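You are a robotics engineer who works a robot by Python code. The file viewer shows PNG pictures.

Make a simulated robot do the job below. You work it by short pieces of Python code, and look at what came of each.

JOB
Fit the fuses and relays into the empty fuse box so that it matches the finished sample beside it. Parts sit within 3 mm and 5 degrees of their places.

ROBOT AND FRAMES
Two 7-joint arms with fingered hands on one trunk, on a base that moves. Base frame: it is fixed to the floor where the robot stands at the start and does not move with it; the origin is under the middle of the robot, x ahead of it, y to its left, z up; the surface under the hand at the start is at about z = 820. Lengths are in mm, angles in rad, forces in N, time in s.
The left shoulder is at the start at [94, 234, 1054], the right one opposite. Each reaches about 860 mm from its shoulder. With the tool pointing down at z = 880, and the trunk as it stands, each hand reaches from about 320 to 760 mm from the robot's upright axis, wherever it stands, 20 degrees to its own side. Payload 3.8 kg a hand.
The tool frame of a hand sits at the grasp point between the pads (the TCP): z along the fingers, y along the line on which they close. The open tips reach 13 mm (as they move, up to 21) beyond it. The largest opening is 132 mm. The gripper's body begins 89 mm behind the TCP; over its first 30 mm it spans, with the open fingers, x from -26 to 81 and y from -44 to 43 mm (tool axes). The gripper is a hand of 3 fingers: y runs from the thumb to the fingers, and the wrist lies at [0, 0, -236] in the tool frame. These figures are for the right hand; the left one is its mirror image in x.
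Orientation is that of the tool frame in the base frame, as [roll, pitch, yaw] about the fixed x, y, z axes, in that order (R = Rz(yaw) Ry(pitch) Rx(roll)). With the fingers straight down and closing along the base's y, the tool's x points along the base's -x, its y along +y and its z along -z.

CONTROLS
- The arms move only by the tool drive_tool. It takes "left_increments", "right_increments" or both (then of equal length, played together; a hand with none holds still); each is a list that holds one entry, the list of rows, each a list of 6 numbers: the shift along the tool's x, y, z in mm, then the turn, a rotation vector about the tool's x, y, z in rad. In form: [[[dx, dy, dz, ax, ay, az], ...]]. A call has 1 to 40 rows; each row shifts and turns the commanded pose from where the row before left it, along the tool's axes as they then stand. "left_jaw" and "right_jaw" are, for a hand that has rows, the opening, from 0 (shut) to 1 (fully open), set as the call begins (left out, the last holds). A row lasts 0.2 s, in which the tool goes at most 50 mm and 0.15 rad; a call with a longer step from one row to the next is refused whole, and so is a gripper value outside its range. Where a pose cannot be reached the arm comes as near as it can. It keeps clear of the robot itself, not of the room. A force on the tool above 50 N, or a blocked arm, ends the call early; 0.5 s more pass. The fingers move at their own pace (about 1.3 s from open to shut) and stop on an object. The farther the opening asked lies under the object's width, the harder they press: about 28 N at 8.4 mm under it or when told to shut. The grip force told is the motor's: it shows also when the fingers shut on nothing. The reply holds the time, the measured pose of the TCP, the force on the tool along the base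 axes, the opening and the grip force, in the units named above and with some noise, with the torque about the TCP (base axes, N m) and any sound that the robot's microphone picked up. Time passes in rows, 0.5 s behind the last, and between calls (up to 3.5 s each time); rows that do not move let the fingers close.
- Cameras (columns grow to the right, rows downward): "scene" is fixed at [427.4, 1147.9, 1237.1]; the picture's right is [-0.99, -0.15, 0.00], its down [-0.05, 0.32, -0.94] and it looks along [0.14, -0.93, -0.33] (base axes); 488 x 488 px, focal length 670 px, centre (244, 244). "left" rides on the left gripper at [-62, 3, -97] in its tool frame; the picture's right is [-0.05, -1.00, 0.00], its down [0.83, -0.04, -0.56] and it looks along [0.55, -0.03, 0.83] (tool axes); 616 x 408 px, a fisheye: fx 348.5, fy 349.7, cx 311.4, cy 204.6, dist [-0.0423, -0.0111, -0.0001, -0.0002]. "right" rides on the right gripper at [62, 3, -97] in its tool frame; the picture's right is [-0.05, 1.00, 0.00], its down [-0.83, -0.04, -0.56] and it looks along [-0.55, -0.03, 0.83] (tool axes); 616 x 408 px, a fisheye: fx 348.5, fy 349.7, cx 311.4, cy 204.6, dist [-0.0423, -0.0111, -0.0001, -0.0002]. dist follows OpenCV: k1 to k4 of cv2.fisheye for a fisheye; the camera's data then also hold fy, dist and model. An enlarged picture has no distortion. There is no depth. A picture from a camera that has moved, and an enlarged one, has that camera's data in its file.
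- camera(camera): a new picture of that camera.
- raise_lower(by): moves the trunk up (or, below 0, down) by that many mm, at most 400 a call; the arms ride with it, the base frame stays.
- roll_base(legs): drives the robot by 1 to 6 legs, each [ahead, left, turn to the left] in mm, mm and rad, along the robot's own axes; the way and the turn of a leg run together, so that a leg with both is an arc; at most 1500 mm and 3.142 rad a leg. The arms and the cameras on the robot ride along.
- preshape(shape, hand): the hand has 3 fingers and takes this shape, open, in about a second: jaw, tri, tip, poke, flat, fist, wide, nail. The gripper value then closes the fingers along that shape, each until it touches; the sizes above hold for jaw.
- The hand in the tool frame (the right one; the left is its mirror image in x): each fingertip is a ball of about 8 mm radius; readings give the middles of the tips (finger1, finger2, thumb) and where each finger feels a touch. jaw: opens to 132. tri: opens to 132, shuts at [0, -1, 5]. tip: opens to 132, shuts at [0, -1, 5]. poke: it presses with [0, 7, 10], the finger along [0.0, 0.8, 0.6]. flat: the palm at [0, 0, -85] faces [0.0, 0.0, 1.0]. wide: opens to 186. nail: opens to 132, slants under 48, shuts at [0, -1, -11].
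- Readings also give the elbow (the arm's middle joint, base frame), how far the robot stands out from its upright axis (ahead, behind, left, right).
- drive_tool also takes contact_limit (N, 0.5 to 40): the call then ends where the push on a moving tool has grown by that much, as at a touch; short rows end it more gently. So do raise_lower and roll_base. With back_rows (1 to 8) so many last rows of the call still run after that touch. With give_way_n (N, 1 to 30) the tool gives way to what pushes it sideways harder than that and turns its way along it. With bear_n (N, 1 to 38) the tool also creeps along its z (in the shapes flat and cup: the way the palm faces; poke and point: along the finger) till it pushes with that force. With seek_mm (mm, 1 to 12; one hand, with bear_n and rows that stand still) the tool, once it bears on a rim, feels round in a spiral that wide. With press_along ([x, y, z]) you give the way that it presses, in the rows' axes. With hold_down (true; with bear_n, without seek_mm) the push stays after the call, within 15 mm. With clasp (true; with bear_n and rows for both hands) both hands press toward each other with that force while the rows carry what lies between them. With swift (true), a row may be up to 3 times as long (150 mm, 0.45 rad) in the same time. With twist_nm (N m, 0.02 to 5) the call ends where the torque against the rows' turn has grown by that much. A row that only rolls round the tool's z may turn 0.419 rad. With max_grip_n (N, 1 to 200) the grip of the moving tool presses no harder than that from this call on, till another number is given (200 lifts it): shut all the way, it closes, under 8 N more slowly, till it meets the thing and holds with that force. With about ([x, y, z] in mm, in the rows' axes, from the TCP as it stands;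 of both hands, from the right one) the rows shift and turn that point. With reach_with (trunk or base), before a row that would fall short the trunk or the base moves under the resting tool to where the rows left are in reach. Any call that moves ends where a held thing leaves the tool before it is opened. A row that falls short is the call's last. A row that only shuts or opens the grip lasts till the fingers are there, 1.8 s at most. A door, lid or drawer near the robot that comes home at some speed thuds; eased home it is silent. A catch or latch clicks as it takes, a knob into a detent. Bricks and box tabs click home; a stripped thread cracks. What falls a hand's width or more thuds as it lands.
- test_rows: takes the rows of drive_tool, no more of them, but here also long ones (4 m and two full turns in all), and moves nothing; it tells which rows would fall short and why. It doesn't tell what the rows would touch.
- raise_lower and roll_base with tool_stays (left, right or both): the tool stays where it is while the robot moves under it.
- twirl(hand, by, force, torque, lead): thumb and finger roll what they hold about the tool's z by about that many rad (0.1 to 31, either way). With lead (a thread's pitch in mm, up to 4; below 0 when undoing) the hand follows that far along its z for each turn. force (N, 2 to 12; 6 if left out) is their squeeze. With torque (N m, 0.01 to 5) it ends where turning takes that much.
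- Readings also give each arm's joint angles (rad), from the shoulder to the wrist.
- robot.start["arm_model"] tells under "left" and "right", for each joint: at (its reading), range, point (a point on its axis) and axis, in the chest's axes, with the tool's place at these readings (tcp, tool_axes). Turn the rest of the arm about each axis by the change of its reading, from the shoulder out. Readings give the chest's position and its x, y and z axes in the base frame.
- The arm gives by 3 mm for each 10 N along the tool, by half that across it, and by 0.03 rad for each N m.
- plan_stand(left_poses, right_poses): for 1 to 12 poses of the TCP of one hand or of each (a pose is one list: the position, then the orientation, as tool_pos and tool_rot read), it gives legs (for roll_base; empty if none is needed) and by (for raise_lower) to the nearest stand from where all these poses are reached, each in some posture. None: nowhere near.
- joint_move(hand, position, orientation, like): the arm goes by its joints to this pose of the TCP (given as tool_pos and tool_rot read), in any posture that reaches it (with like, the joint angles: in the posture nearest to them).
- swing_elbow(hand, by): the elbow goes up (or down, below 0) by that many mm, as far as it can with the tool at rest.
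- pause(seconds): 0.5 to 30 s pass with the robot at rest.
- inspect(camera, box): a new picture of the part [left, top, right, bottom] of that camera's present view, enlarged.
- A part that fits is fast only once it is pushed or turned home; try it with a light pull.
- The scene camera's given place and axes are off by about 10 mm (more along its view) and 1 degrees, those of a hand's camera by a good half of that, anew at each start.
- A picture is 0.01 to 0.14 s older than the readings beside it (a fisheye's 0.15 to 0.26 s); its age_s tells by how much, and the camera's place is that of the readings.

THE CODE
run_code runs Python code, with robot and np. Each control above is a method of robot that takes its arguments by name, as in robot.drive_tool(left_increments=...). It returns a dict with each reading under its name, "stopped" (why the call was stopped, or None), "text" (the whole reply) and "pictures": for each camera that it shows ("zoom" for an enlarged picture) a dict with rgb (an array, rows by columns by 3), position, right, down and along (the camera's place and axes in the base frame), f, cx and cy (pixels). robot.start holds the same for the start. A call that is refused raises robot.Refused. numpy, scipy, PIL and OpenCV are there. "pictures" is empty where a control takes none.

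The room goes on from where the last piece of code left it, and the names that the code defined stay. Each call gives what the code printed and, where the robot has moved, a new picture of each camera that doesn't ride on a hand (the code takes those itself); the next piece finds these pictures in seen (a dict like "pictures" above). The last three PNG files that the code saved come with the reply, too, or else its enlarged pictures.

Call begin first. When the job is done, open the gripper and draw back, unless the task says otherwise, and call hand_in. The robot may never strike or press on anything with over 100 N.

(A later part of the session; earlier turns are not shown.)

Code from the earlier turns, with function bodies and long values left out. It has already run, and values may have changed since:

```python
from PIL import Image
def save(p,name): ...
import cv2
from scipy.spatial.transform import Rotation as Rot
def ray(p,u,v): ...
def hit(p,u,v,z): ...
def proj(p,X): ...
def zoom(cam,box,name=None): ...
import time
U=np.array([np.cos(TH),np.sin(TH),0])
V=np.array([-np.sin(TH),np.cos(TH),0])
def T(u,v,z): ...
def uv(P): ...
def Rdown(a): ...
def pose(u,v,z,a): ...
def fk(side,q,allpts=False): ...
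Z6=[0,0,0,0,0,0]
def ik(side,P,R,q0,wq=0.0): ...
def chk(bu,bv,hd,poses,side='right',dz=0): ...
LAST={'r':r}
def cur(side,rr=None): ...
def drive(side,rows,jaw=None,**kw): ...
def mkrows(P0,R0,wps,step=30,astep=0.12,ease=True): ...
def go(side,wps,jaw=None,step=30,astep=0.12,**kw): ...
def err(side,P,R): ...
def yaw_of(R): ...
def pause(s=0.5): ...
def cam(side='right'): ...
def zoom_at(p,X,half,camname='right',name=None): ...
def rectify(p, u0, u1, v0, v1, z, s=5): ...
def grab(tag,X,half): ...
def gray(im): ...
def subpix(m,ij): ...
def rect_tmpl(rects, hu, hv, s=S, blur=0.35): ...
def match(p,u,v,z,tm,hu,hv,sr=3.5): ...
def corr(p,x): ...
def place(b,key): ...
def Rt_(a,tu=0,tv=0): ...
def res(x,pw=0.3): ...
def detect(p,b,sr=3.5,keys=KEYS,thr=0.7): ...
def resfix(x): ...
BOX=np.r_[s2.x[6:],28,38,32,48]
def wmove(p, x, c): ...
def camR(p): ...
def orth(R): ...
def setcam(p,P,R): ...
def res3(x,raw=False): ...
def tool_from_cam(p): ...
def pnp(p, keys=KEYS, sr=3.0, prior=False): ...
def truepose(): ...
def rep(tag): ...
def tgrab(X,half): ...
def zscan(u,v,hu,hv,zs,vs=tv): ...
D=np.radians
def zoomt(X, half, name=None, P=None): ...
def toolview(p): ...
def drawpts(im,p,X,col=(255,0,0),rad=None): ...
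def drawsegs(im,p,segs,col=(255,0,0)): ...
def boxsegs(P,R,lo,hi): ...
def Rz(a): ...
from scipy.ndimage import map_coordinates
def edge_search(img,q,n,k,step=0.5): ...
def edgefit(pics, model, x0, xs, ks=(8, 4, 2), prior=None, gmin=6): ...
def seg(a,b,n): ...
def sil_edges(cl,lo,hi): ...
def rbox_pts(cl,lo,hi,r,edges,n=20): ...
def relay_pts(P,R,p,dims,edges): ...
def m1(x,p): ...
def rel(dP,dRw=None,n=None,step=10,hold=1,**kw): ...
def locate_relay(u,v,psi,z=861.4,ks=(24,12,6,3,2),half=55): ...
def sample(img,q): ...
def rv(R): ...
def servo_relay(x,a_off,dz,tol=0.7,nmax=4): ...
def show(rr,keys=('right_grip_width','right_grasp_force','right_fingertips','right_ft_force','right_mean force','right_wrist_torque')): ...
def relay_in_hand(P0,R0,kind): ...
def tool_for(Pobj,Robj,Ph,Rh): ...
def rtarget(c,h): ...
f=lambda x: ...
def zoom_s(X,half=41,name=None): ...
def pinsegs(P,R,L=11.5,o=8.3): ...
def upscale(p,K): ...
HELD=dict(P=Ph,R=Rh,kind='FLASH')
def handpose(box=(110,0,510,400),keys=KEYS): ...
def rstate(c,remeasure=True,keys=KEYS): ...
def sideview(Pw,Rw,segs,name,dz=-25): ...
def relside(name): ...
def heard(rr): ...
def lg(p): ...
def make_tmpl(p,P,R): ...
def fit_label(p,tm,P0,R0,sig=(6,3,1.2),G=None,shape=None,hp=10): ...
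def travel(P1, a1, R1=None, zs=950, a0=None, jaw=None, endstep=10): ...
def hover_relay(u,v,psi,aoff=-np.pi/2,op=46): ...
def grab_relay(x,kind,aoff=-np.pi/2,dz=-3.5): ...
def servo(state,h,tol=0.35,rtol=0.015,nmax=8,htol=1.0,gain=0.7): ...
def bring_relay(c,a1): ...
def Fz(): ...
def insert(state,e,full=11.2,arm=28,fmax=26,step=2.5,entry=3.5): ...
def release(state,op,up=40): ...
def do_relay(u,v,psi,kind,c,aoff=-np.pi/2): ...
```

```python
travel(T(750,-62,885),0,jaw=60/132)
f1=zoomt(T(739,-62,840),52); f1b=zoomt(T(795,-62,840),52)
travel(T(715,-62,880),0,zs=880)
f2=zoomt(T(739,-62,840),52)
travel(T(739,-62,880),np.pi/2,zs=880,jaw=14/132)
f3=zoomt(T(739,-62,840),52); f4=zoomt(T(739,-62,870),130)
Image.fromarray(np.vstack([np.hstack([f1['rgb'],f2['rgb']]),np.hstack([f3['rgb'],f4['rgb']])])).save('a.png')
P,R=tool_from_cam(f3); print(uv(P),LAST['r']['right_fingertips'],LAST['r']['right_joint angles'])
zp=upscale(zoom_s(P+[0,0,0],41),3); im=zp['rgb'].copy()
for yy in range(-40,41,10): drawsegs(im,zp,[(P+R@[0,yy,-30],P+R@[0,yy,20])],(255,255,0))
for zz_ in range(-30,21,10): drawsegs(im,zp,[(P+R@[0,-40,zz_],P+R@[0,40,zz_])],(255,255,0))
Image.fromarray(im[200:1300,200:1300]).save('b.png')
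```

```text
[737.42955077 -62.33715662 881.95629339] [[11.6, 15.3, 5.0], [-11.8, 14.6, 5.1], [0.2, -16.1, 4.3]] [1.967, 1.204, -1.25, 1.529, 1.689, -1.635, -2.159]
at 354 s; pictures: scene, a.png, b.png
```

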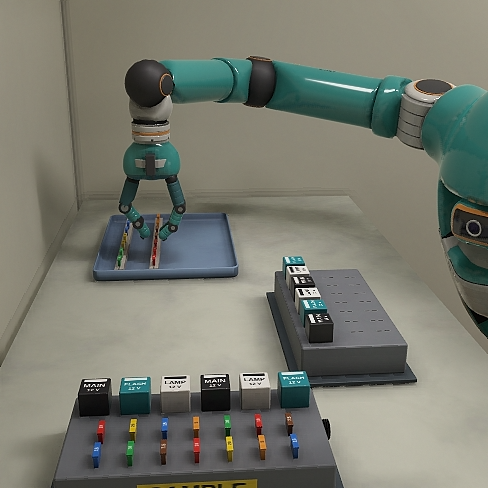

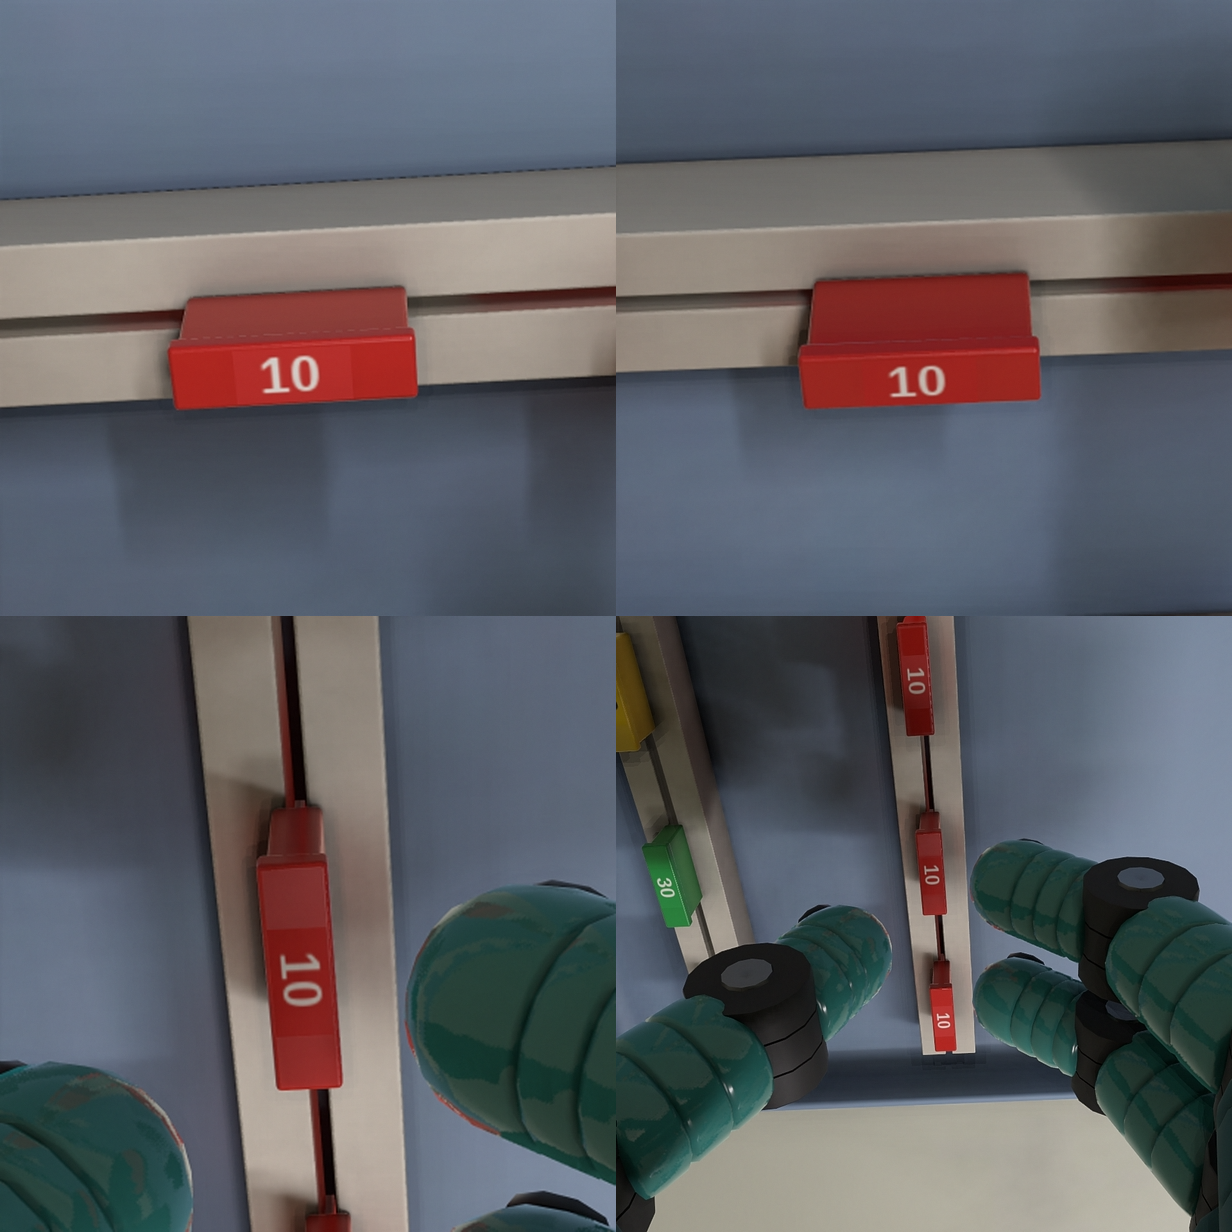

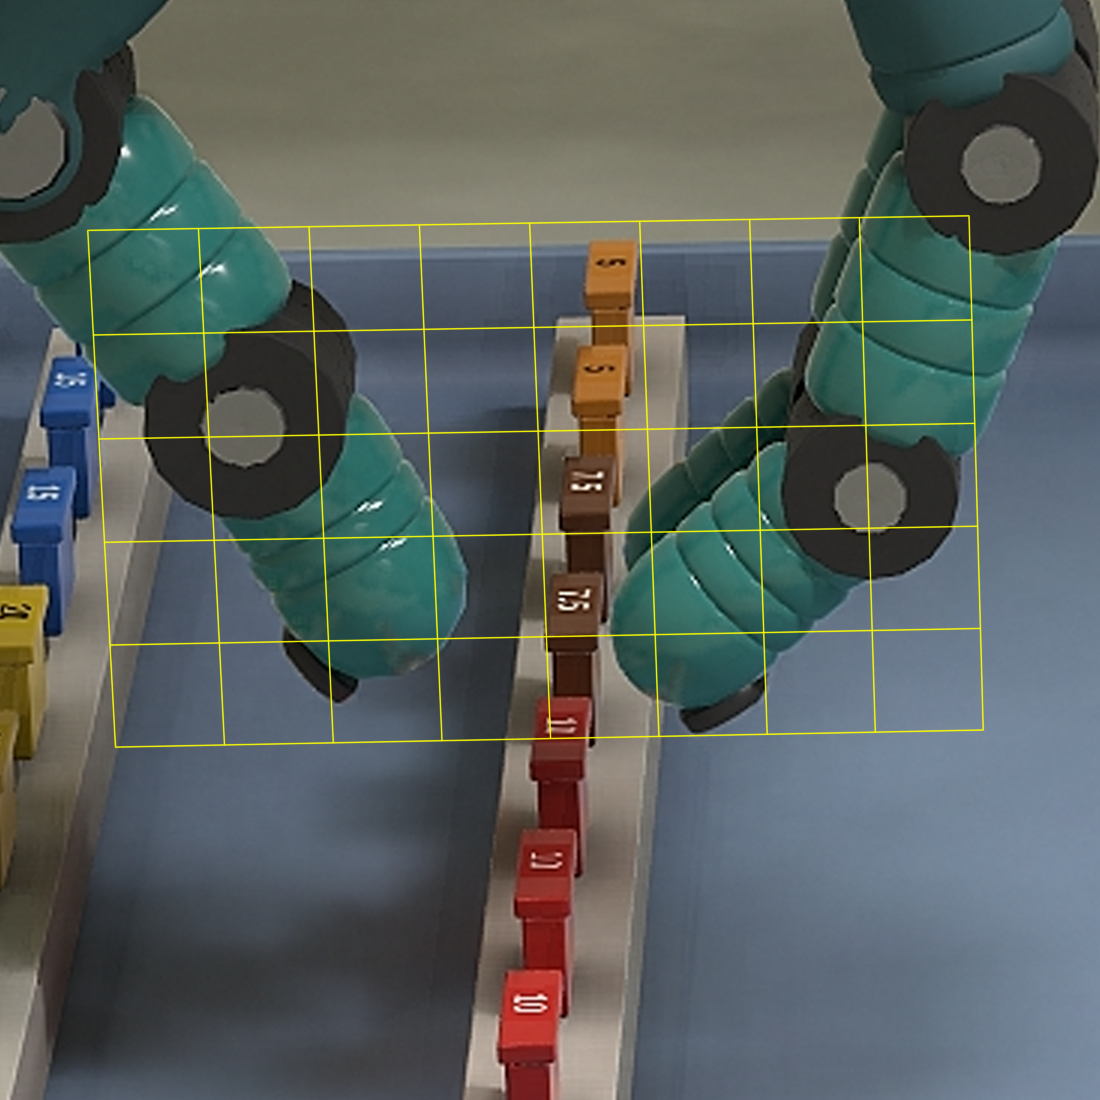

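```python
def fuse_edges(cl):
    e_cap=sil_edges(cl,(-9.55,-2.55,-2),(9.55,2.55,0)); e_body=sil_edges(cl,(-9.15,-2,-12.3),(9.15,2,-2))
    e_body=[e for e in e_body if not(e[0]!=2 and e[3]==1)]
    return e_cap,e_body
def box_hidden(X,cl,lo,hi):
    d=cl-X; lo=np.array(lo)+0.12; hi=np.array(hi)-0.12
    with np.errstate(divide='ignore',invalid='ignore'):
        t1=(lo-X)/d; t2=(hi-X)/d
    tn=np.minimum(t1,t2).max(1); tf=np.maximum(t1,t2).min(1)
    return (tn<tf)&(tf>0)
def fuse_local(cl,dims,eds,n=14):
    L,W,Hc,Lb,Wb,H,r=dims
    X1,T1=rbox_pts(cl,(-L/2,-W/2,-Hc),(L/2,W/2,0),r,eds[0],n); X2,T2=rbox_pts(cl,(-Lb/2,-Wb/2,-H),(Lb/2,Wb/2,-Hc+r),r,eds[1],n)
    return X1,T1,X2,T2
def fuse_setup(P,R,p,dims):
    cl=R.T@(p['position']-P); eds=fuse_edges(cl); L,W,Hc,Lb,Wb,H,r=dims
    X1,T1,X2,T2=fuse_local(cl,dims,eds)
    m=np.r_[np.ones(len(X1),bool),~box_hidden(X2,cl,(-L/2-.4,-W/2-.4,-Hc-.4),(L/2+.4,W/2+.4,0))]
    return eds,m
def fuse_pts(P,R,p,dims,su):
    X1,T1,X2,T2=fuse_local(R.T@(p['position']-P),dims,su[0])
    return np.vstack([X1,X2])[su[1]]@R.T+P,np.vstack([T1,T2])[su[1]]@R.T
FD=[19.1,5.1,2,18.3,3.9,12.3,0.4]
def colormask(p,kind):
    hsv=cv2.cvtColor(cv2.GaussianBlur(p['rgb'],(0,0),1),cv2.COLOR_RGB2HSV).astype(int); h,s_,v_=hsv[...,0],hsv[...,1],hsv[...,2]
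    m={'10':((h<6)|(h>170))&(s_>130),'5':(h>8)&(h<20)&(s_>140),'7.5':(h>2)&(h<16)&(s_>95),'20':(h>19)&(h<33)&(s_>140),'30':(h>50)&(h<75)&(s_>120),'15':(h>100)&(h<118)&(s_>150)}[kind]
    return m
def coarse_fuse(p,P,R,kind,rng=5):
    # shift along the image by matching the silhouette to the colour mask
    m=colormask(p,kind).astype(np.float32); t=np.zeros(m.shape,np.uint8)
    for lo,hi in [((-9.55,-2.55,-2),(9.55,2.55,0)),((-9.15,-2,-12.3),(9.15,2,-2))]:
        c=np.array([[x,y,z] for x in(lo[0],hi[0]) for y in(lo[1],hi[1]) for z in(lo[2],hi[2])])@R.T+P
        cv2.fillConvexPoly(t,cv2.convexHull(proj(p,c).astype(np.int32)),1)
    ys,xs=np.nonzero(t); pad=8; y0,y1,x0,x1=ys.min()-pad,ys.max()+pad,xs.min()-pad,xs.max()+pad
    k=int(rng*p['f']/((P-p['position'])@p['along'])); B=400
    mp=np.pad(m,B); tp=np.pad(t,B).astype(np.float32)
    res_=cv2.matchTemplate(mp[B+y0-k:B+y1+k,B+x0-k:B+x1+k],tp[B+y0:B+y1,B+x0:B+x1],cv2.TM_SQDIFF)
    i,j=np.unravel_index(res_.argmin(),res_.shape); c=proj(p,P)[0]+[j-k,i-k]
    return c
xs_=[]
for p in (f1,f2,f3):
    P=T(739,-62,846.5); c=coarse_fuse(p,P,Rz(np.pi/2),'10'); P=hit(p,*c,846.5); xs_.append(uv(P)); print(uv(P))
sus=[fuse_setup(T(*x),Rz(np.pi/2),p,FD) for x,p in zip(xs_,(f1,f2,f3))]
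def mm(x,p):
    k=[id(a) for a in (f1,f2,f3)].index(id(p)); return fuse_pts(T(*x[3*k:3*k+3]),Rz(x[9]),p,[19.1,*x[10:15],0.4],sus[k])
x,s,data=edgefit([f1,f2,f3],mm,np.r_[np.concatenate(xs_),np.pi/2,FD[1:6]],[1]*9+[.05]+[1]*5,ks=(8,5,3,2),prior=lambda x:(x[[2,5,8]]-846.5)*1)
print(x.round(2),np.median(abs(s.fun)))
ims=[]
for p in (f1,f2,f3):
    u_=upscale(p,2); im=u_['rgb'].copy(); drawpts(im,u_,mm(x,p)[0],(0,255,0),rad=0.06); ims.append(im[300:1000,300:900])
Image.fromarray(np.hstack(ims)).save('a.png')
```

```text
[739.54025986 -62.43418924 846.5       ]
[740.78787255 -62.25315207 846.5       ]
[738.73254017 -61.37790543 846.5       ]
[739.13 -62.38 847.39 739.   -62.16 849.08 738.62 -62.42 848.67   1.58
   5.23   2.21  18.13   3.99  12.72] 0.26761880291110135
at 354 s; pictures: a.png
```

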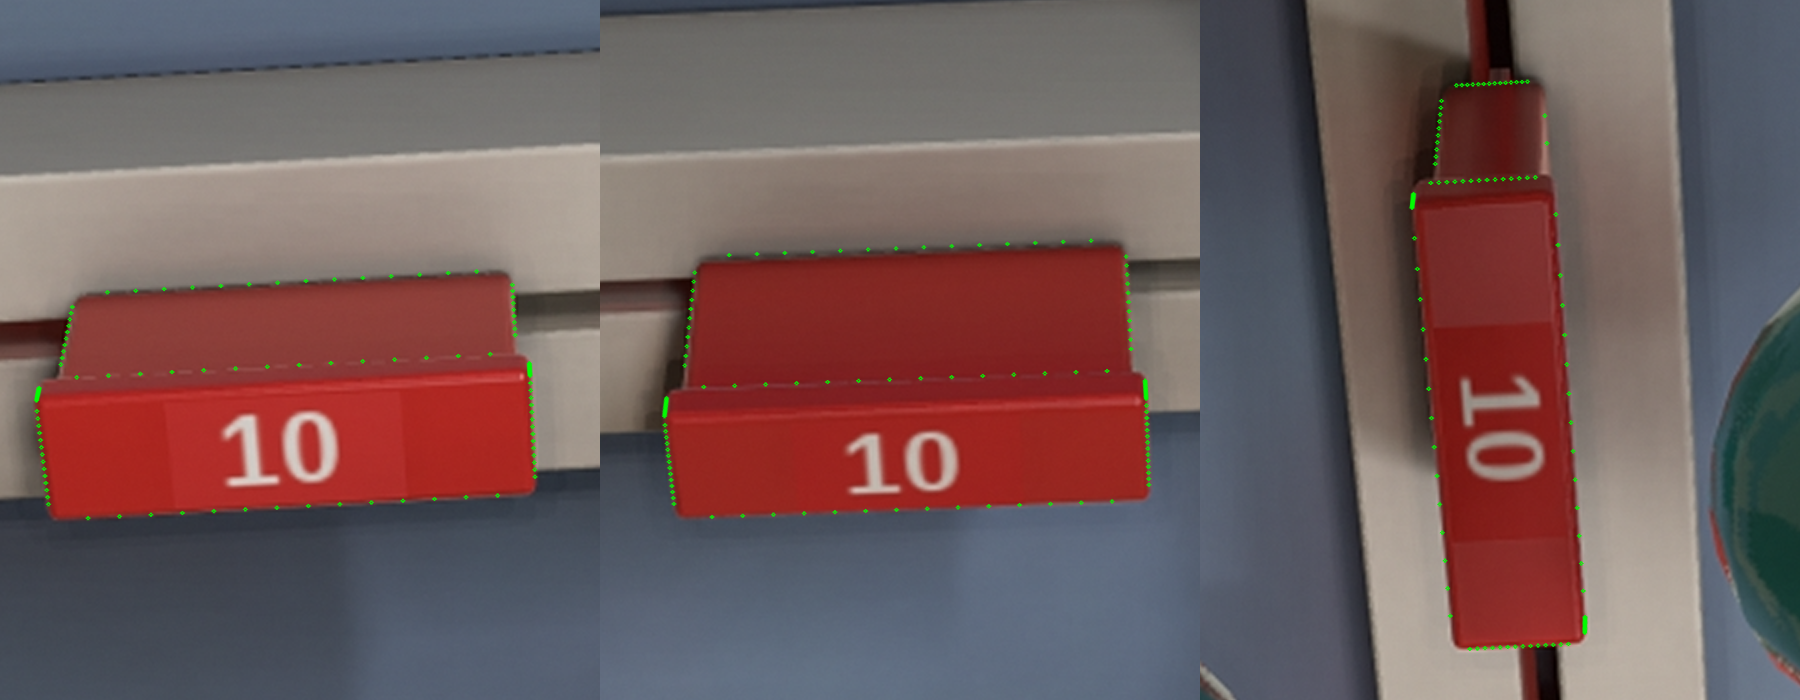

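```python
FD=[19.15,5.2,2.2,18.15,4.0,12.6,0.4]; FZ=848.3
def locate_fuse(u,v,kind,z=FZ,psi=np.pi/2,rng=5):
    p=zoomt(T(u,v,z-4),52); P=T(u,v,z); c=coarse_fuse(p,P,Rz(psi),kind,rng); P=hit(p,*c,z); x0=np.r_[uv(P),psi]
    su=fuse_setup(P,Rz(psi),p,FD); m=lambda x,p: fuse_pts(T(*x[:3]),Rz(x[3]),p,FD,su)
    x,s,_=edgefit([p],m,x0,[1,1,1,.05],ks=(7,4,2),prior=lambda x:np.array([(x[2]-z)*1.0]))
    im=p['rgb'].copy(); drawpts(im,p,m(x,p)[0],(0,255,0),rad=0.06)
    return x,p,im,np.median(abs(s.fun))
def servo_fuse(x,kind,dz,tol=0.7,ztol=0.7,nmax=4,gain=0.8):
    for i in range(nmax+1):
        x,p,im,q=locate_fuse(x[0],x[1],kind); P,R=tool_from_cam(p)
        Rg=Rdown(x[3]); Pg=T(x[0],x[1],x[2]+dz)+Rg@np.array([0,0.2,0])
        e=Pg-P; er=rv(Rg@R.T); print(' fuse',x[:3].round(1),np.degrees(x[3]).round(1),round(q,2),'err',uv(e).round(2),er.round(3))
        assert q<0.9 and abs(x[2]-FZ)<3.5
        if (abs(e@U)<tol and abs(e@V)<tol and abs(e[2])<ztol and np.linalg.norm(er)<0.02) or i==nmax: break
        if np.linalg.norm(e)<3: e=e*gain
        rel(e,er if np.linalg.norm(er)>0.012 else None,step=5,hold=3)
    return x,p,im,e
travel(T(739,-138.7,878),np.pi/2,zs=880,jaw=14/132)
x=np.array([739,-138.7,FZ,np.pi/2])
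x,p,im,e=servo_fuse(x,'7.5',18,tol=1.2,ztol=2,nmax=2)
x,p,im,e=servo_fuse(x,'7.5',1.5,nmax=5)
Image.fromarray(im).save('a.png'); show(LAST['r'])
```

```text
fuse [ 738.7 -138.2  847.4] 90.3 0.18 err [ -0.24  -1.18 -11.35] [-0.005 -0.008  0.003]
 fuse [ 738.9 -138.3  848.5] 90.5 0.25 err [-0.02  0.31  0.57] [-0.004 -0.008  0.004]
 fuse [ 738.9 -138.3  848.5] 90.5 0.25 err [ -0.02   0.31 -15.93] [-0.004 -0.008  0.004]
 fuse [ 738.9 -138.   848.7] 90.5 0.24 err [ 0.76  0.07 -1.05] [-0.005 -0.007  0.005]
 fuse [ 738.8 -138.   848.8] 90.4 0.28 err [ 0.68 -0.   -1.07] [-0.005 -0.007  0.005]
 fuse [ 738.5 -137.8  848.4] 90.4 0.16 err [ 0.04 -0.33  1.53] [-0.006 -0.007  0.003]
 fuse [ 738.5 -137.7  848.4] 90.5 0.26 err [ 0.1  -0.02  1.42] [-0.006 -0.007  0.005]
 fuse [ 740.2 -139.1  848.2] 90.6 0.21 err [0.19 1.05 0.26] [-0.005 -0.007  0.005]
{'grip_width': 13.5, 'grasp_force': 0.0, 'fingertips': [[11.6, 15.3, 5.0], [-11.8, 14.6, 5.1], [0.2, -16.1, 4.3]], 'ft_force': [-0.4, 1.0, 0.9], 'mean force': [-0.15, -0.15, 0.12], 'wrist_torque': [0.0, 0.0, 0.02]} []
at 362 s; pictures: scene, a.png
```

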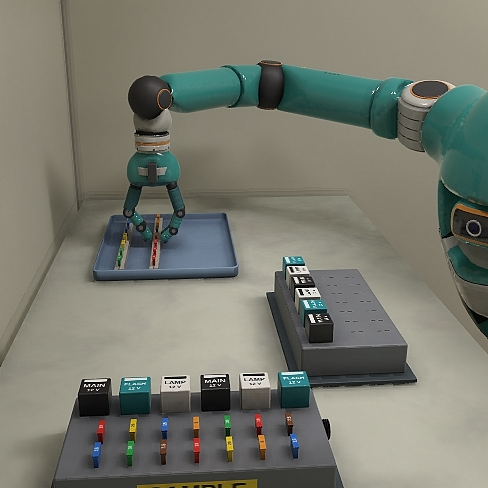

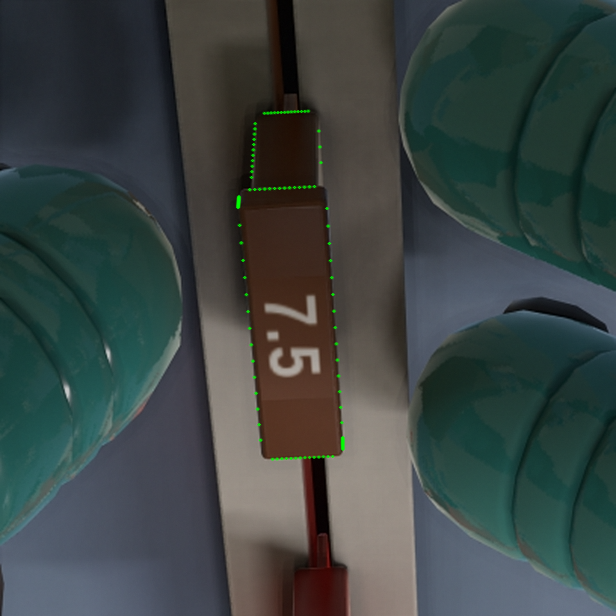

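```python
x,p,im,e=servo_fuse(x,'7.5',1.5,tol=0.6,ztol=0.9,nmax=5,gain=0.6)
Pt_,Rt0=tool_from_cam(p); HELD.update(P=Rt0.T@(T(*x[:3])-Pt_),R=Rt0.T@Rz(x[3]),kind='7.5'); HELD['R0']=HELD['R']; print(HELD['P'])
r=drive('right',[Z6]*4,jaw=0,max_grip_n=20); show(r)
g1=toolview(zoomt(cur('right')[0]+[0,0,-6],52))
r=rel([0,0,10],step=2,hold=2); show(r)
r=rel([0,0,25],step=8,hold=2); show(r)
g2=toolview(zoomt(cur('right')[0]+[0,0,-6],52))
Image.fromarray(np.hstack([g1['rgb'],g2['rgb']])).save('a.png')
zoom_s(cur('right')[0]-[0,0,10],41,'b.png');
```

```text
fuse [ 740.2 -139.5  848.7] 90.5 0.2 err [0.15 0.68 0.75] [-0.005 -0.007  0.003]
 fuse [ 740.7 -137.7  849. ] 90.4 0.2 err [ 0.1  -0.11 -1.67] [-0.004 -0.007  0.004]
 fuse [ 739.7 -137.7  847.7] 90.5 0.16 err [-0.96 -0.22 -0.4 ] [-0.004 -0.008  0.004]
 fuse [ 739.7 -138.1  847.6] 90.6 0.15 err [ 0.12 -0.1   0.25] [-0.006 -0.007  0.005]
[ 0.10761253 -0.32524351  1.24572844]
{'grip_width': 2.0, 'grasp_force': 20.0, 'fingertips': [[11.7, 7.9, 4.5], [-12.2, 8.0, 3.2], [-0.4, -7.2, 3.0]], 'ft_force': [-0.4, -0.4, 0.6], 'mean force': [-0.45, -0.22, 0.25], 'wrist_torque': [-0.02, -0.02, -0.03]} ['right_touch: [[10.2, 3.5, 5.0], [-8.2, 3.2, 5.7], [0.7, -2.2, 4.5]]']
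{'grip_width': 1.3, 'grasp_force': 20.2, 'fingertips': [[11.7, 7.9, 4.5], [-13.0, 8.1, 3.8], [-0.4, -7.2, 3.0]], 'ft_force': [-0.5, 0.5, -0.6], 'mean force': [-0.11, -0.41, -0.04], 'wrist_torque': [0.02, 0.0, 0.02]} ['right_touch: [[9.8, 2.9, 3.9], [-7.7, 3.2, 3.2], [0.2, -0.3, 3.2]]']
{'grip_width': 1.3, 'grasp_force': 20.1, 'fingertips': [[12.2, 6.6, 4.6], [-12.1, 8.4, 4.5], [-0.4, -7.2, 3.0]], 'ft_force': [0.6, -0.3, -0.8], 'mean force': [-0.4, 0.18, 0.48], 'wrist_torque': [0.0, 0.01, -0.03]} ['right_touch: [[10.0, 1.5, 4.6], [-7.4, 3.4, 4.5], [-0.1, -1.4, 3.4]]']
at 369 s; pictures: scene, a.png, b.png
```

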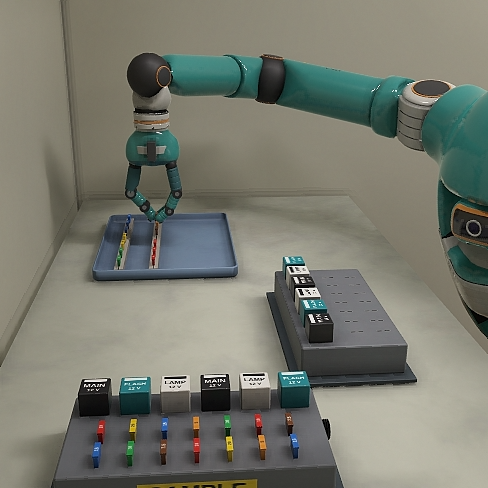

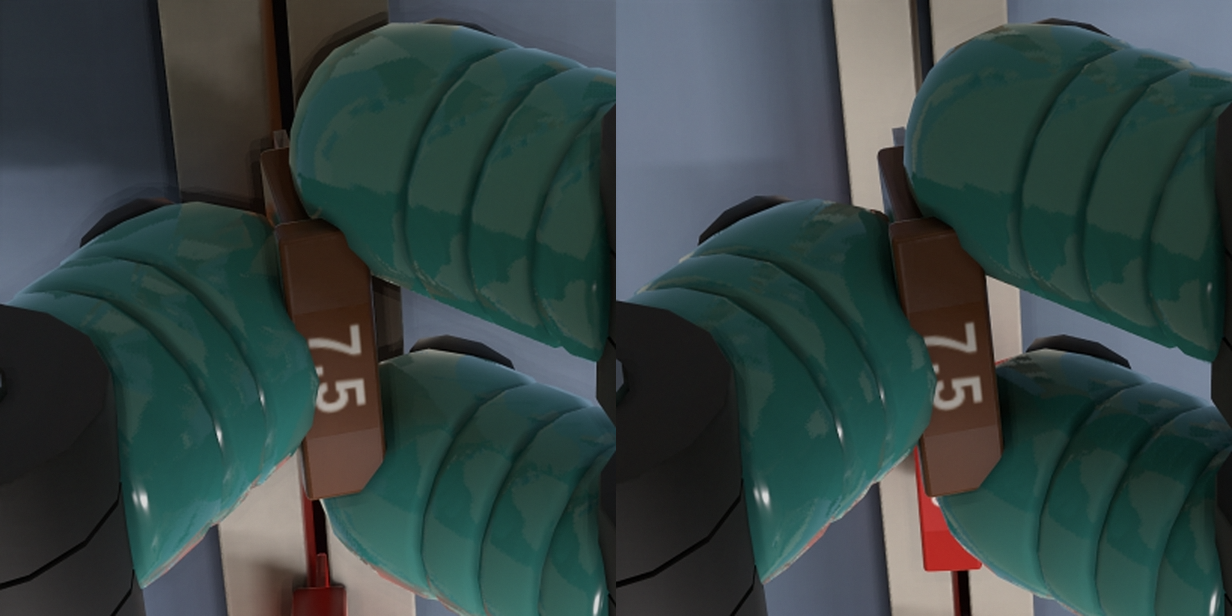

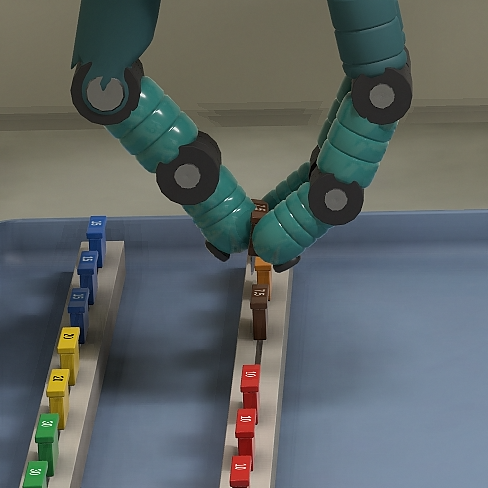

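```python
BL=dict(xo=7.25,xi=2.05,t=0.7,tip=19.0)
def ball_hidden(X,c,tips,rad=8.7):
    hid=np.zeros(len(X),bool)
    for k,tp in enumerate(tips):
        dirn=np.array([0,0.77,-0.64]) if k<2 else np.array([0,-0.57,-0.82])
        for s_ in (0,4,8,12,16):
            b=np.array(tp)+dirn*s_; d=c-X; L=np.linalg.norm(d,axis=1); d=d/L[:,None]
            t=np.clip(((b-X)*d).sum(1),0,L); hid|=np.linalg.norm(X+t[:,None]*d-b,axis=1)<rad
    return hid
def blade_local_hand(cl,n=8):
    # near blade seen end-on: both flanks and the tip
    sx=np.sign(cl[0]); xo=sx*BL['xo']; h=BL['t']/2; z0,z1=-16.3,-(BL['tip']-0.9)
    a=[seg((xo,h,z0),(xo,h,z1),n),seg((xo,-h,z0),(xo,-h,z1),n)]
    return np.vstack([i[0] for i in a]),np.vstack([i[1] for i in a])
TIPS=np.array([[12,7.9,4.4],[-12,7.9,4.4],[0,-7.2,3.2]])
def hand_model(P,R,p,tips):
    su=fuse_setup(P,R,p,FD)
    def full(P,R):
        X,Tn=fuse_pts(P,R,p,FD,su); Xb,Tb=blade_local_hand(R.T@(p['position']-P))
        return np.vstack([X,Xb@R.T+P]),np.vstack([Tn,Tb@R.T])
    X,_=full(P,R); m=~ball_hidden(X,np.array(p['position']),tips,8.2)
    return lambda P,R: tuple(a[m] for a in full(P,R))
def render_mask(p,P,R,ss=1):
    t=np.zeros(p['rgb'].shape[:2],np.uint8)
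    for lo,hi in [((-9.5,-2.55,-2.2),(9.5,2.55,0)),((-9.0,-1.95,-12.5),(9.0,1.95,-2))]:
        c=np.array([[x,y,z] for x in(lo[0],hi[0]) for y in(lo[1],hi[1]) for z in(lo[2],hi[2])])@R.T+P
        cv2.fillConvexPoly(t,cv2.convexHull((proj(p,c)*16).astype(np.int32)),1,shift=4)
    return t
def tealmask(p):
    hsv=cv2.cvtColor(cv2.GaussianBlur(p['rgb'],(0,0),1),cv2.COLOR_RGB2HSV).astype(int)
    return (hsv[...,0]>76)&(hsv[...,0]<97)&(hsv[...,1]>45)
def fuse_coarse_hand(p,P0,R0,kind):
    m=colormask(p,kind); n,lab=cv2.connectedComponents(m.astype(np.uint8)); t=render_mask(p,P0,R0)
    cnt=np.bincount(lab[t>0],minlength=n); cnt[0]=0; m=lab==cnt.argmax()
    occ=tealmask(p); best=None
    def cost(x):
        t=render_mask(p,P0+[x[0],x[1],0],Rot.from_rotvec([x[2],0,x[3]]).as_matrix()@R0)>0
        return (m&~t).sum()+(t&~m&~occ).sum()
    x=np.zeros(4); c=cost(x)
    for sc_ in (1,0.5,0.25,0.12):
        for it in range(6):
            imp=False
            for d in [(1,0,0,0),(0,.8,0,0),(0,0,.05,0),(0,0,0,.04),(0,.6,.05,0)]:
                for sg in(1,-1):
                    x2=x+sg*sc_*np.array(d); c2=cost(x2)
                    if c2<c: x,c,imp=x2,c2,True
            if not imp: break
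    return P0+[x[0],x[1],0],Rot.from_rotvec([x[2],0,x[3]]).as_matrix()@R0
def fuse_in_hand(P0,R0,kind,coarse=True):
    p=toolview(zoomt(cur('right')[0]+[0,0,-6],52))
    if coarse: P0,R0=fuse_coarse_hand(p,P0,R0,kind)
    hm=hand_model(P0,R0,p,TIPS); pose_=lambda x:(P0+x[:3],Rot.from_rotvec(x[3:]).as_matrix()@R0)
    x,s,_=edgefit([p],lambda x,p:hm(*pose_(x)),np.zeros(6),[1,1,1,.05,.05,.05],ks=(6,4,2),prior=lambda x:np.array([x[2]/1.0,x[4]/0.03]))
    P,R=pose_(x); u_=upscale(p,2); im=u_['rgb'].copy(); drawpts(im,u_,hm(P,R)[0],(0,255,0),rad=0.05)
    return P,R,np.median(abs(s.fun)),im[100:1150,400:900],p
P,R,q,im,p=fuse_in_hand(HELD['P'],HELD['R'],'7.5'); print(P.round(2),rv(R@HELD['R0'].T).round(3),q); Image.fromarray(im).save('a.png')
HELD.update(P=P,R=R)
def ftarget(row,c,h): return place(BOX,('f',row,c))+[0,0,h],Rz(BOX[3])
Pg,Rg=tool_for(*ftarget(0,6,19+12),P,R); print(uv(Pg))
travel(Pg,0,Rg,zs=940,endstep=8)
Pn,Rn,q=handpose(); print(q['n'],q['rms']); Pw=Pn+Rn@P; Rw=Rn@R
def fusesegs(P,R): return boxsegs(P,R,(-9.55,-2.55,-2.2),(9.55,2.55,0))+boxsegs(P,R,(-9.05,-2,-12.5),(9.05,2,-2.2))+boxsegs(P,R,(BL['xi'],-.35,-BL['tip']),(BL['xo'],.35,-12.5))+boxsegs(P,R,(-BL['xo'],-.35,-BL['tip']),(-BL['xi'],.35,-12.5))
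sideview(Pw,Rw,fusesegs(Pw,Rw),'b.png',-15); save(q,'c.png')
```

```text
[ 0.34  1.45 -1.26] [-0.064 -0.023 -0.051] 0.43336536562951555
[486.20520018 125.20293823 897.2722061 ]
6 0.0676646455273849
at 374 s; pictures: scene, a.png, b.png, c.png
```

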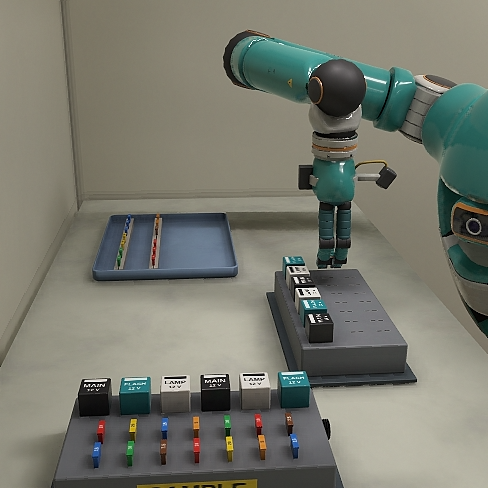

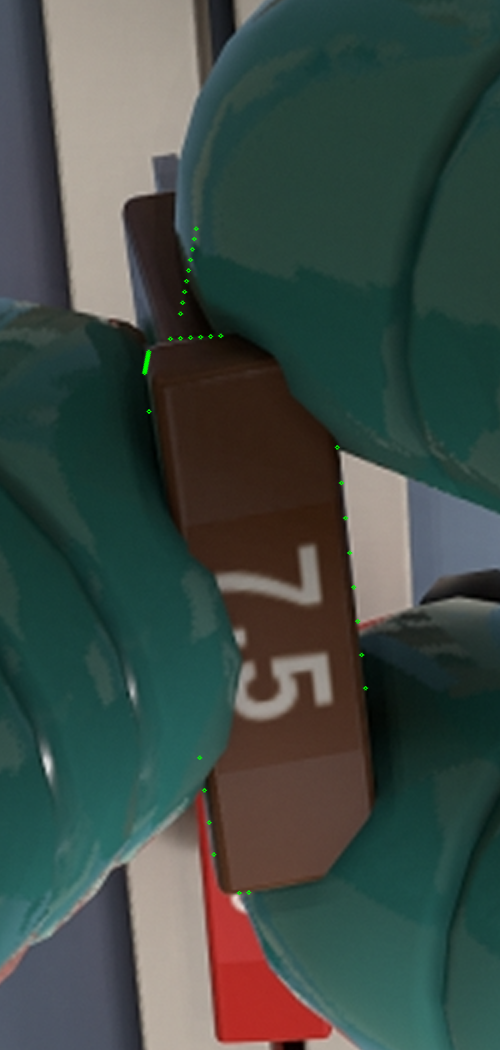

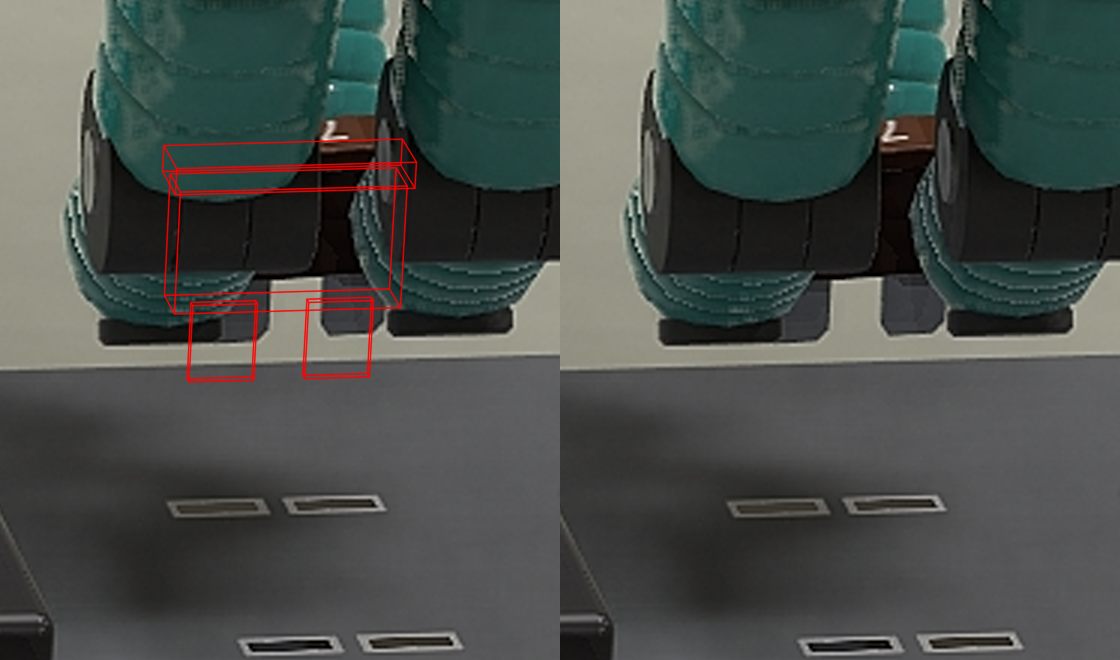

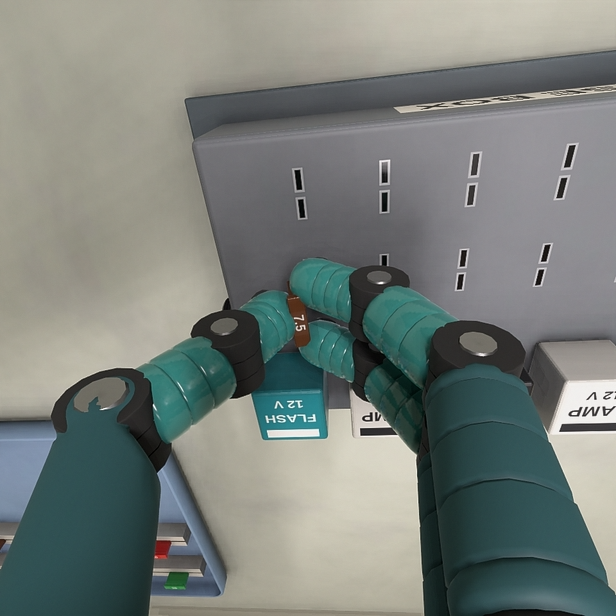

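```python
def hidden_tool(X,c,tips,rad):
    hid=ball_hidden(X,c,tips,rad)
    d=c-X; L=np.linalg.norm(d,axis=1); d=d/L[:,None]
    for k,tp in enumerate(tips):
        sg=1 if k<2 else -1
        ext=[(np.array(tp)+[dx,sg*yy,zz],2.0) for dx in(-3.2,0,3.2) for yy,zz in((1.5,8),(4,7),(7,5))]
        kn=np.array(tp)+([0,16.5,-13.5] if k<2 else [0,-11,-18])
        ext+=[(kn+[dx,0,0],9.5) for dx in(-3,3)]
        for b,rr in ext:
            t=np.clip(((b-X)*d).sum(1),0,L); hid|=np.linalg.norm(X+t[:,None]*d-b,axis=1)<rr
    return hid
def scene_local():
    a=[]; zt=-BL['tip']
    for sx in(1,-1):
        a+=[seg((sx*BL['xi'],0,-13.6),(sx*BL['xi'],0,zt+1),8),seg((sx*BL['xo'],0,-13.6),(sx*BL['xo'],0,zt+1),8),seg((sx*(BL['xi']+1),0.3,zt),(sx*(BL['xo']-1),0.3,zt),8)]
    a+=[seg((-1.8,1.9,-12.5),(1.8,1.9,-12.5),8),seg((-9,-2.5,-0.1),(9,-2.5,-0.1),24)]
    return np.vstack([i[0] for i in a]),np.vstack([i[1] for i in a])
def to_tool(p,Pn,Rn): return setcam(p,Rn.T@(np.array(p['position'])-Pn),Rn.T@camR(p))
def gradscore(p,X,Tn,G):
    q=proj(p,X); t=proj(p,X+0.1*Tn)-q; t/=np.linalg.norm(t,axis=1)[:,None]
    gx=np.stack([map_coordinates(G[0][...,c],[q[:,1],q[:,0]],order=1,mode='nearest') for c in range(3)],1)
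    gy=np.stack([map_coordinates(G[1][...,c],[q[:,1],q[:,0]],order=1,mode='nearest') for c in range(3)],1)
    gn=np.linalg.norm(-t[:,1:2]*gx+t[:,0:1]*gy,axis=1); gt=np.linalg.norm(t[:,0:1]*gx+t[:,1:2]*gy,axis=1)
    return np.tanh(np.maximum(gn-1.5*gt,0)/0.04)
def grads(p,sg):
    im=cv2.GaussianBlur(np.log(p['rgb'].astype(np.float32)+20),(0,0),sg)*sg
    return cv2.Sobel(im,-1,1,0)/8,cv2.Sobel(im,-1,0,1)/8
def fuse_fit(ph,ps,P0,R0,ks=(5,3,2)):
    hm=hand_model(P0,R0,ph,TIPS); pose_=lambda x:(P0+x[:3],Rot.from_rotvec(x[3:]).as_matrix()@R0)
    pics=[ph]
    if ps is not None:
        XS_,TS_=scene_local(); m=~hidden_tool(XS_@R0.T+P0,np.array(ps['position']),TIPS,8.6); XS_,TS_=XS_[m],TS_[m]; pics.append(ps)
    def model(x,p):
        P,R=pose_(x)
        return hm(P,R) if p is ph else (XS_@R.T+P,TS_@R.T)
    x,s,_=edgefit(pics,model,np.zeros(6),[1,1,1,.05,.05,.05],ks=ks,prior=lambda x:np.array([x[0]/2,x[2]/1.0,x[4]/0.04]),gmin=3)
    P,R=pose_(x); u_=upscale(ph,2); im=(255*(u_['rgb']/255.)**0.7).astype(np.uint8); drawpts(im,u_,model(x,ph)[0],(0,255,0),rad=0.05)
    c=proj(u_,P+R@[0,0,-5])[0].astype(int); ims=[np.pad(im,((500,500),(500,500),(0,0)))[c[1]+500-420:c[1]+500+420,c[0]+500-200:c[0]+500+200]]
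    if ps is not None:
        u_=upscale(ps,5); im=(255*(u_['rgb']/255.)**0.7).astype(np.uint8); drawpts(im,u_,model(x,ps)[0],(255,0,0),rad=0.05)
        c=proj(u_,P+R@[0,0,-12])[0].astype(int); ims.append(np.pad(im,((500,500),(500,500),(0,0)))[c[1]+500-420:c[1]+500+420,c[0]+500-300:c[0]+500+300])
    return P,R,np.median(abs(s.fun)),np.hstack(ims)
def fuse_search(ph,ps,P0,R0,wide=1.0,seed=0):
    from scipy.optimize import differential_evolution
    hm=hand_model(P0,R0,ph,TIPS); Xh,Th=hm(P0,R0); Xh=(Xh-P0)@R0; Th=Th@R0; Gh=grads(ph,2.0)
    if ps is not None:
        XS_,TS_=scene_local(); m=~hidden_tool(XS_@R0.T+P0,np.array(ps['position']),TIPS,8.6); XS_,TS_=XS_[m],TS_[m]; Gs=grads(ps,1.2)
    pose_=lambda x:(P0+x[:3],Rot.from_rotvec(x[3:]).as_matrix()@R0)
    def f(x):
        P,R=pose_(x); s_=gradscore(ph,Xh@R.T+P,Th@R.T,Gh).mean()
        if ps is not None: s_+=0.7*gradscore(ps,XS_@R.T+P,TS_@R.T,Gs).mean()
        return -s_
    b=np.array([1.5,1.2,2.5,0.12,0.05,0.06])*wide
    s=differential_evolution(f,list(zip(-b,b)),popsize=14,maxiter=70,seed=seed,tol=1e-3,polish=False,x0=np.zeros(6))
    return pose_(s.x)+(-s.fun,)
def fpics():
    Pn,Rn,q=handpose(); ph=toolview(zoomt(cur('right')[0]+[0,0,-6],52)); ps=to_tool(zoom_s(Pn-[0,0,10]),Pn,Rn); return Pn,Rn,q,ph,ps
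Pn,Rn,q,ph,ps=fpics()
P0=np.array([0.8,1.5,-2.5]); R0=Rot.from_rotvec([0.1,0,-0.03]).as_matrix()@HELD['R0']
t0=time.time(); P,R,sc_=fuse_search(ph,ps,P0,R0); print(P.round(2),rv(R@HELD['R0'].T).round(3),sc_,time.time()-t0)
P,R,q_,im=fuse_fit(ph,ps,P,R); print(P.round(2),rv(R@HELD['R0'].T).round(3),q_); Image.fromarray(im).save('a.png')
```

```text
[ 1.24  0.46 -2.52] [ 0.104  0.046 -0.085] 1.445794312656079 1.0132994651794434
[ 1.42  0.54 -2.66] [ 0.116  0.026 -0.066] 0.32600296696589603
at 374 s; pictures: a.png
```

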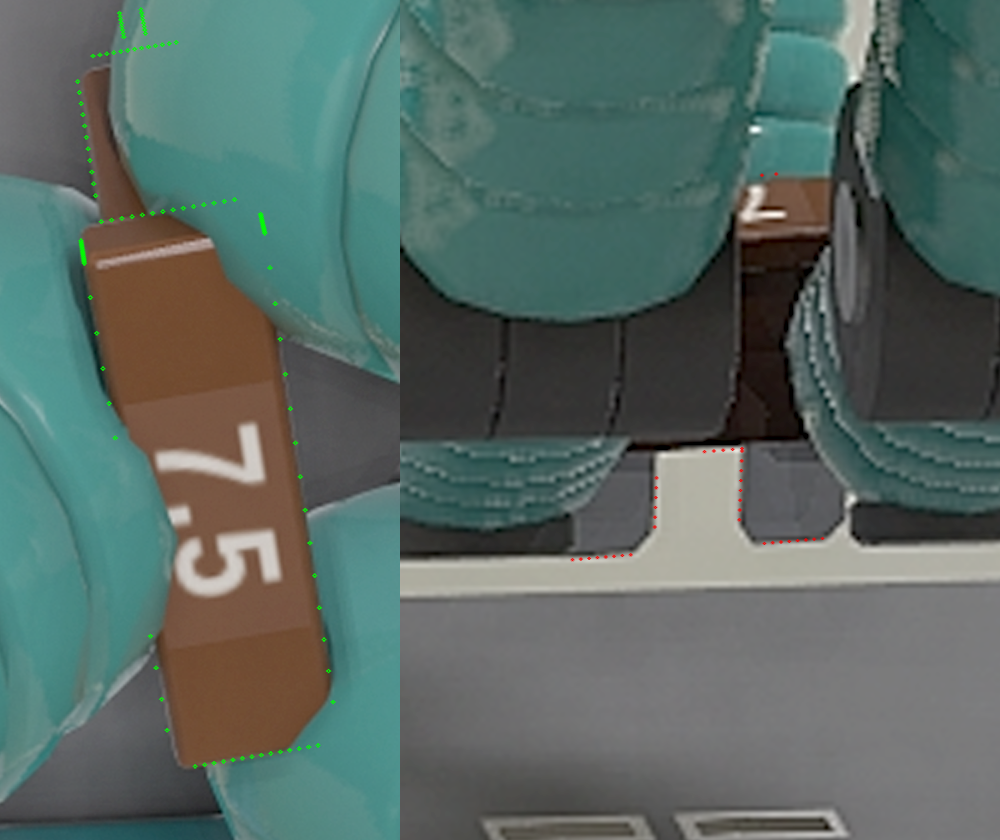

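```python
show(pause(0.5))
r=drive('right',[Z6]*4,jaw=0,max_grip_n=10); show(r)
def vis_by_color(p,X,dil=5):
    m=cv2.dilate(cv2.morphologyEx(tealmask(p).astype(np.uint8),cv2.MORPH_OPEN,np.ones((5,5),np.uint8)),np.ones((2*dil+1,2*dil+1),np.uint8))
    q=np.clip(proj(p,X).round().astype(int),0,m.shape[0]-1); return m[q[:,1],q[:,0]]==0
def hand_model(P,R,p,tips,byc=True):
    su=fuse_setup(P,R,p,FD)
    def full(P,R):
        X,Tn=fuse_pts(P,R,p,FD,su); Xb,Tb=blade_local_hand(R.T@(p['position']-P))
        return np.vstack([X,Xb@R.T+P]),np.vstack([Tn,Tb@R.T])
    X,_=full(P,R); m=~ball_hidden(X,np.array(p['position']),tips,8.2)
    # drop points whose inner side is finger-coloured
    Xl=(X-P)@R; Xin=Xl.copy(); Xin[:,1]-=np.sign(Xl[:,1])*np.minimum(abs(Xl[:,1]),0.45); Xin[:,0]*=0.96
    m&=vis_by_color(p,Xin@R.T+P,1)
    return lambda P,R: tuple(a[m] for a in full(P,R))
TIPS=np.array(r['right_fingertips'])
Pn,Rn,q,ph,ps=fpics()
P,R,sc_=fuse_search(ph,ps,P,R,0.5); print(P.round(2),rv(R@HELD['R0'].T).round(3),sc_)
for i in range(2): P,R,q_,im=fuse_fit(ph,ps,P,R); print(P.round(2),rv(R@HELD['R0'].T).round(3),q_)
Image.fromarray(im).save('a.png')
```

```text
{'grip_width': 1.0, 'grasp_force': 13.7, 'fingertips': [[12.2, 5.4, 3.3], [-11.7, 7.1, 4.6], [-0.6, -8.8, 2.8]], 'ft_force': [0.4, -0.4, 0.4], 'mean force': [-0.29, 0.1, -0.07], 'wrist_torque': [-0.02, 0.02, 0.02]} ['right_touch: [[9.7, 2.4, 2.1], [-8.5, 2.6, 3.3], [0.1, -2.0, 3.5]]']
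{'grip_width': 0.8, 'grasp_force': 7.3, 'fingertips': [[11.5, 6.6, 4.6], [-11.7, 7.1, 4.6], [-0.4, -8.8, 4.1]], 'ft_force': [0.0, -0.3, 0.3], 'mean force': [-0.34, -0.09, -0.01], 'wrist_torque': [0.02, 0.01, 0.0]} ['right_touch: [[10.1, 0.7, 3.9], [-8.3, 3.4, 3.1], [1.4, -2.2, 3.0]]']
[ 1.43  0.11 -2.3 ] [ 0.059  0.024 -0.077] 1.542061726997369
[ 1.51  0.12 -2.51] [ 0.055  0.032 -0.068] 0.264745503400651
[ 1.52  0.12 -2.51] [ 0.055  0.031 -0.068] 0.29396616608477494
at 376 s; pictures: scene, a.png
```

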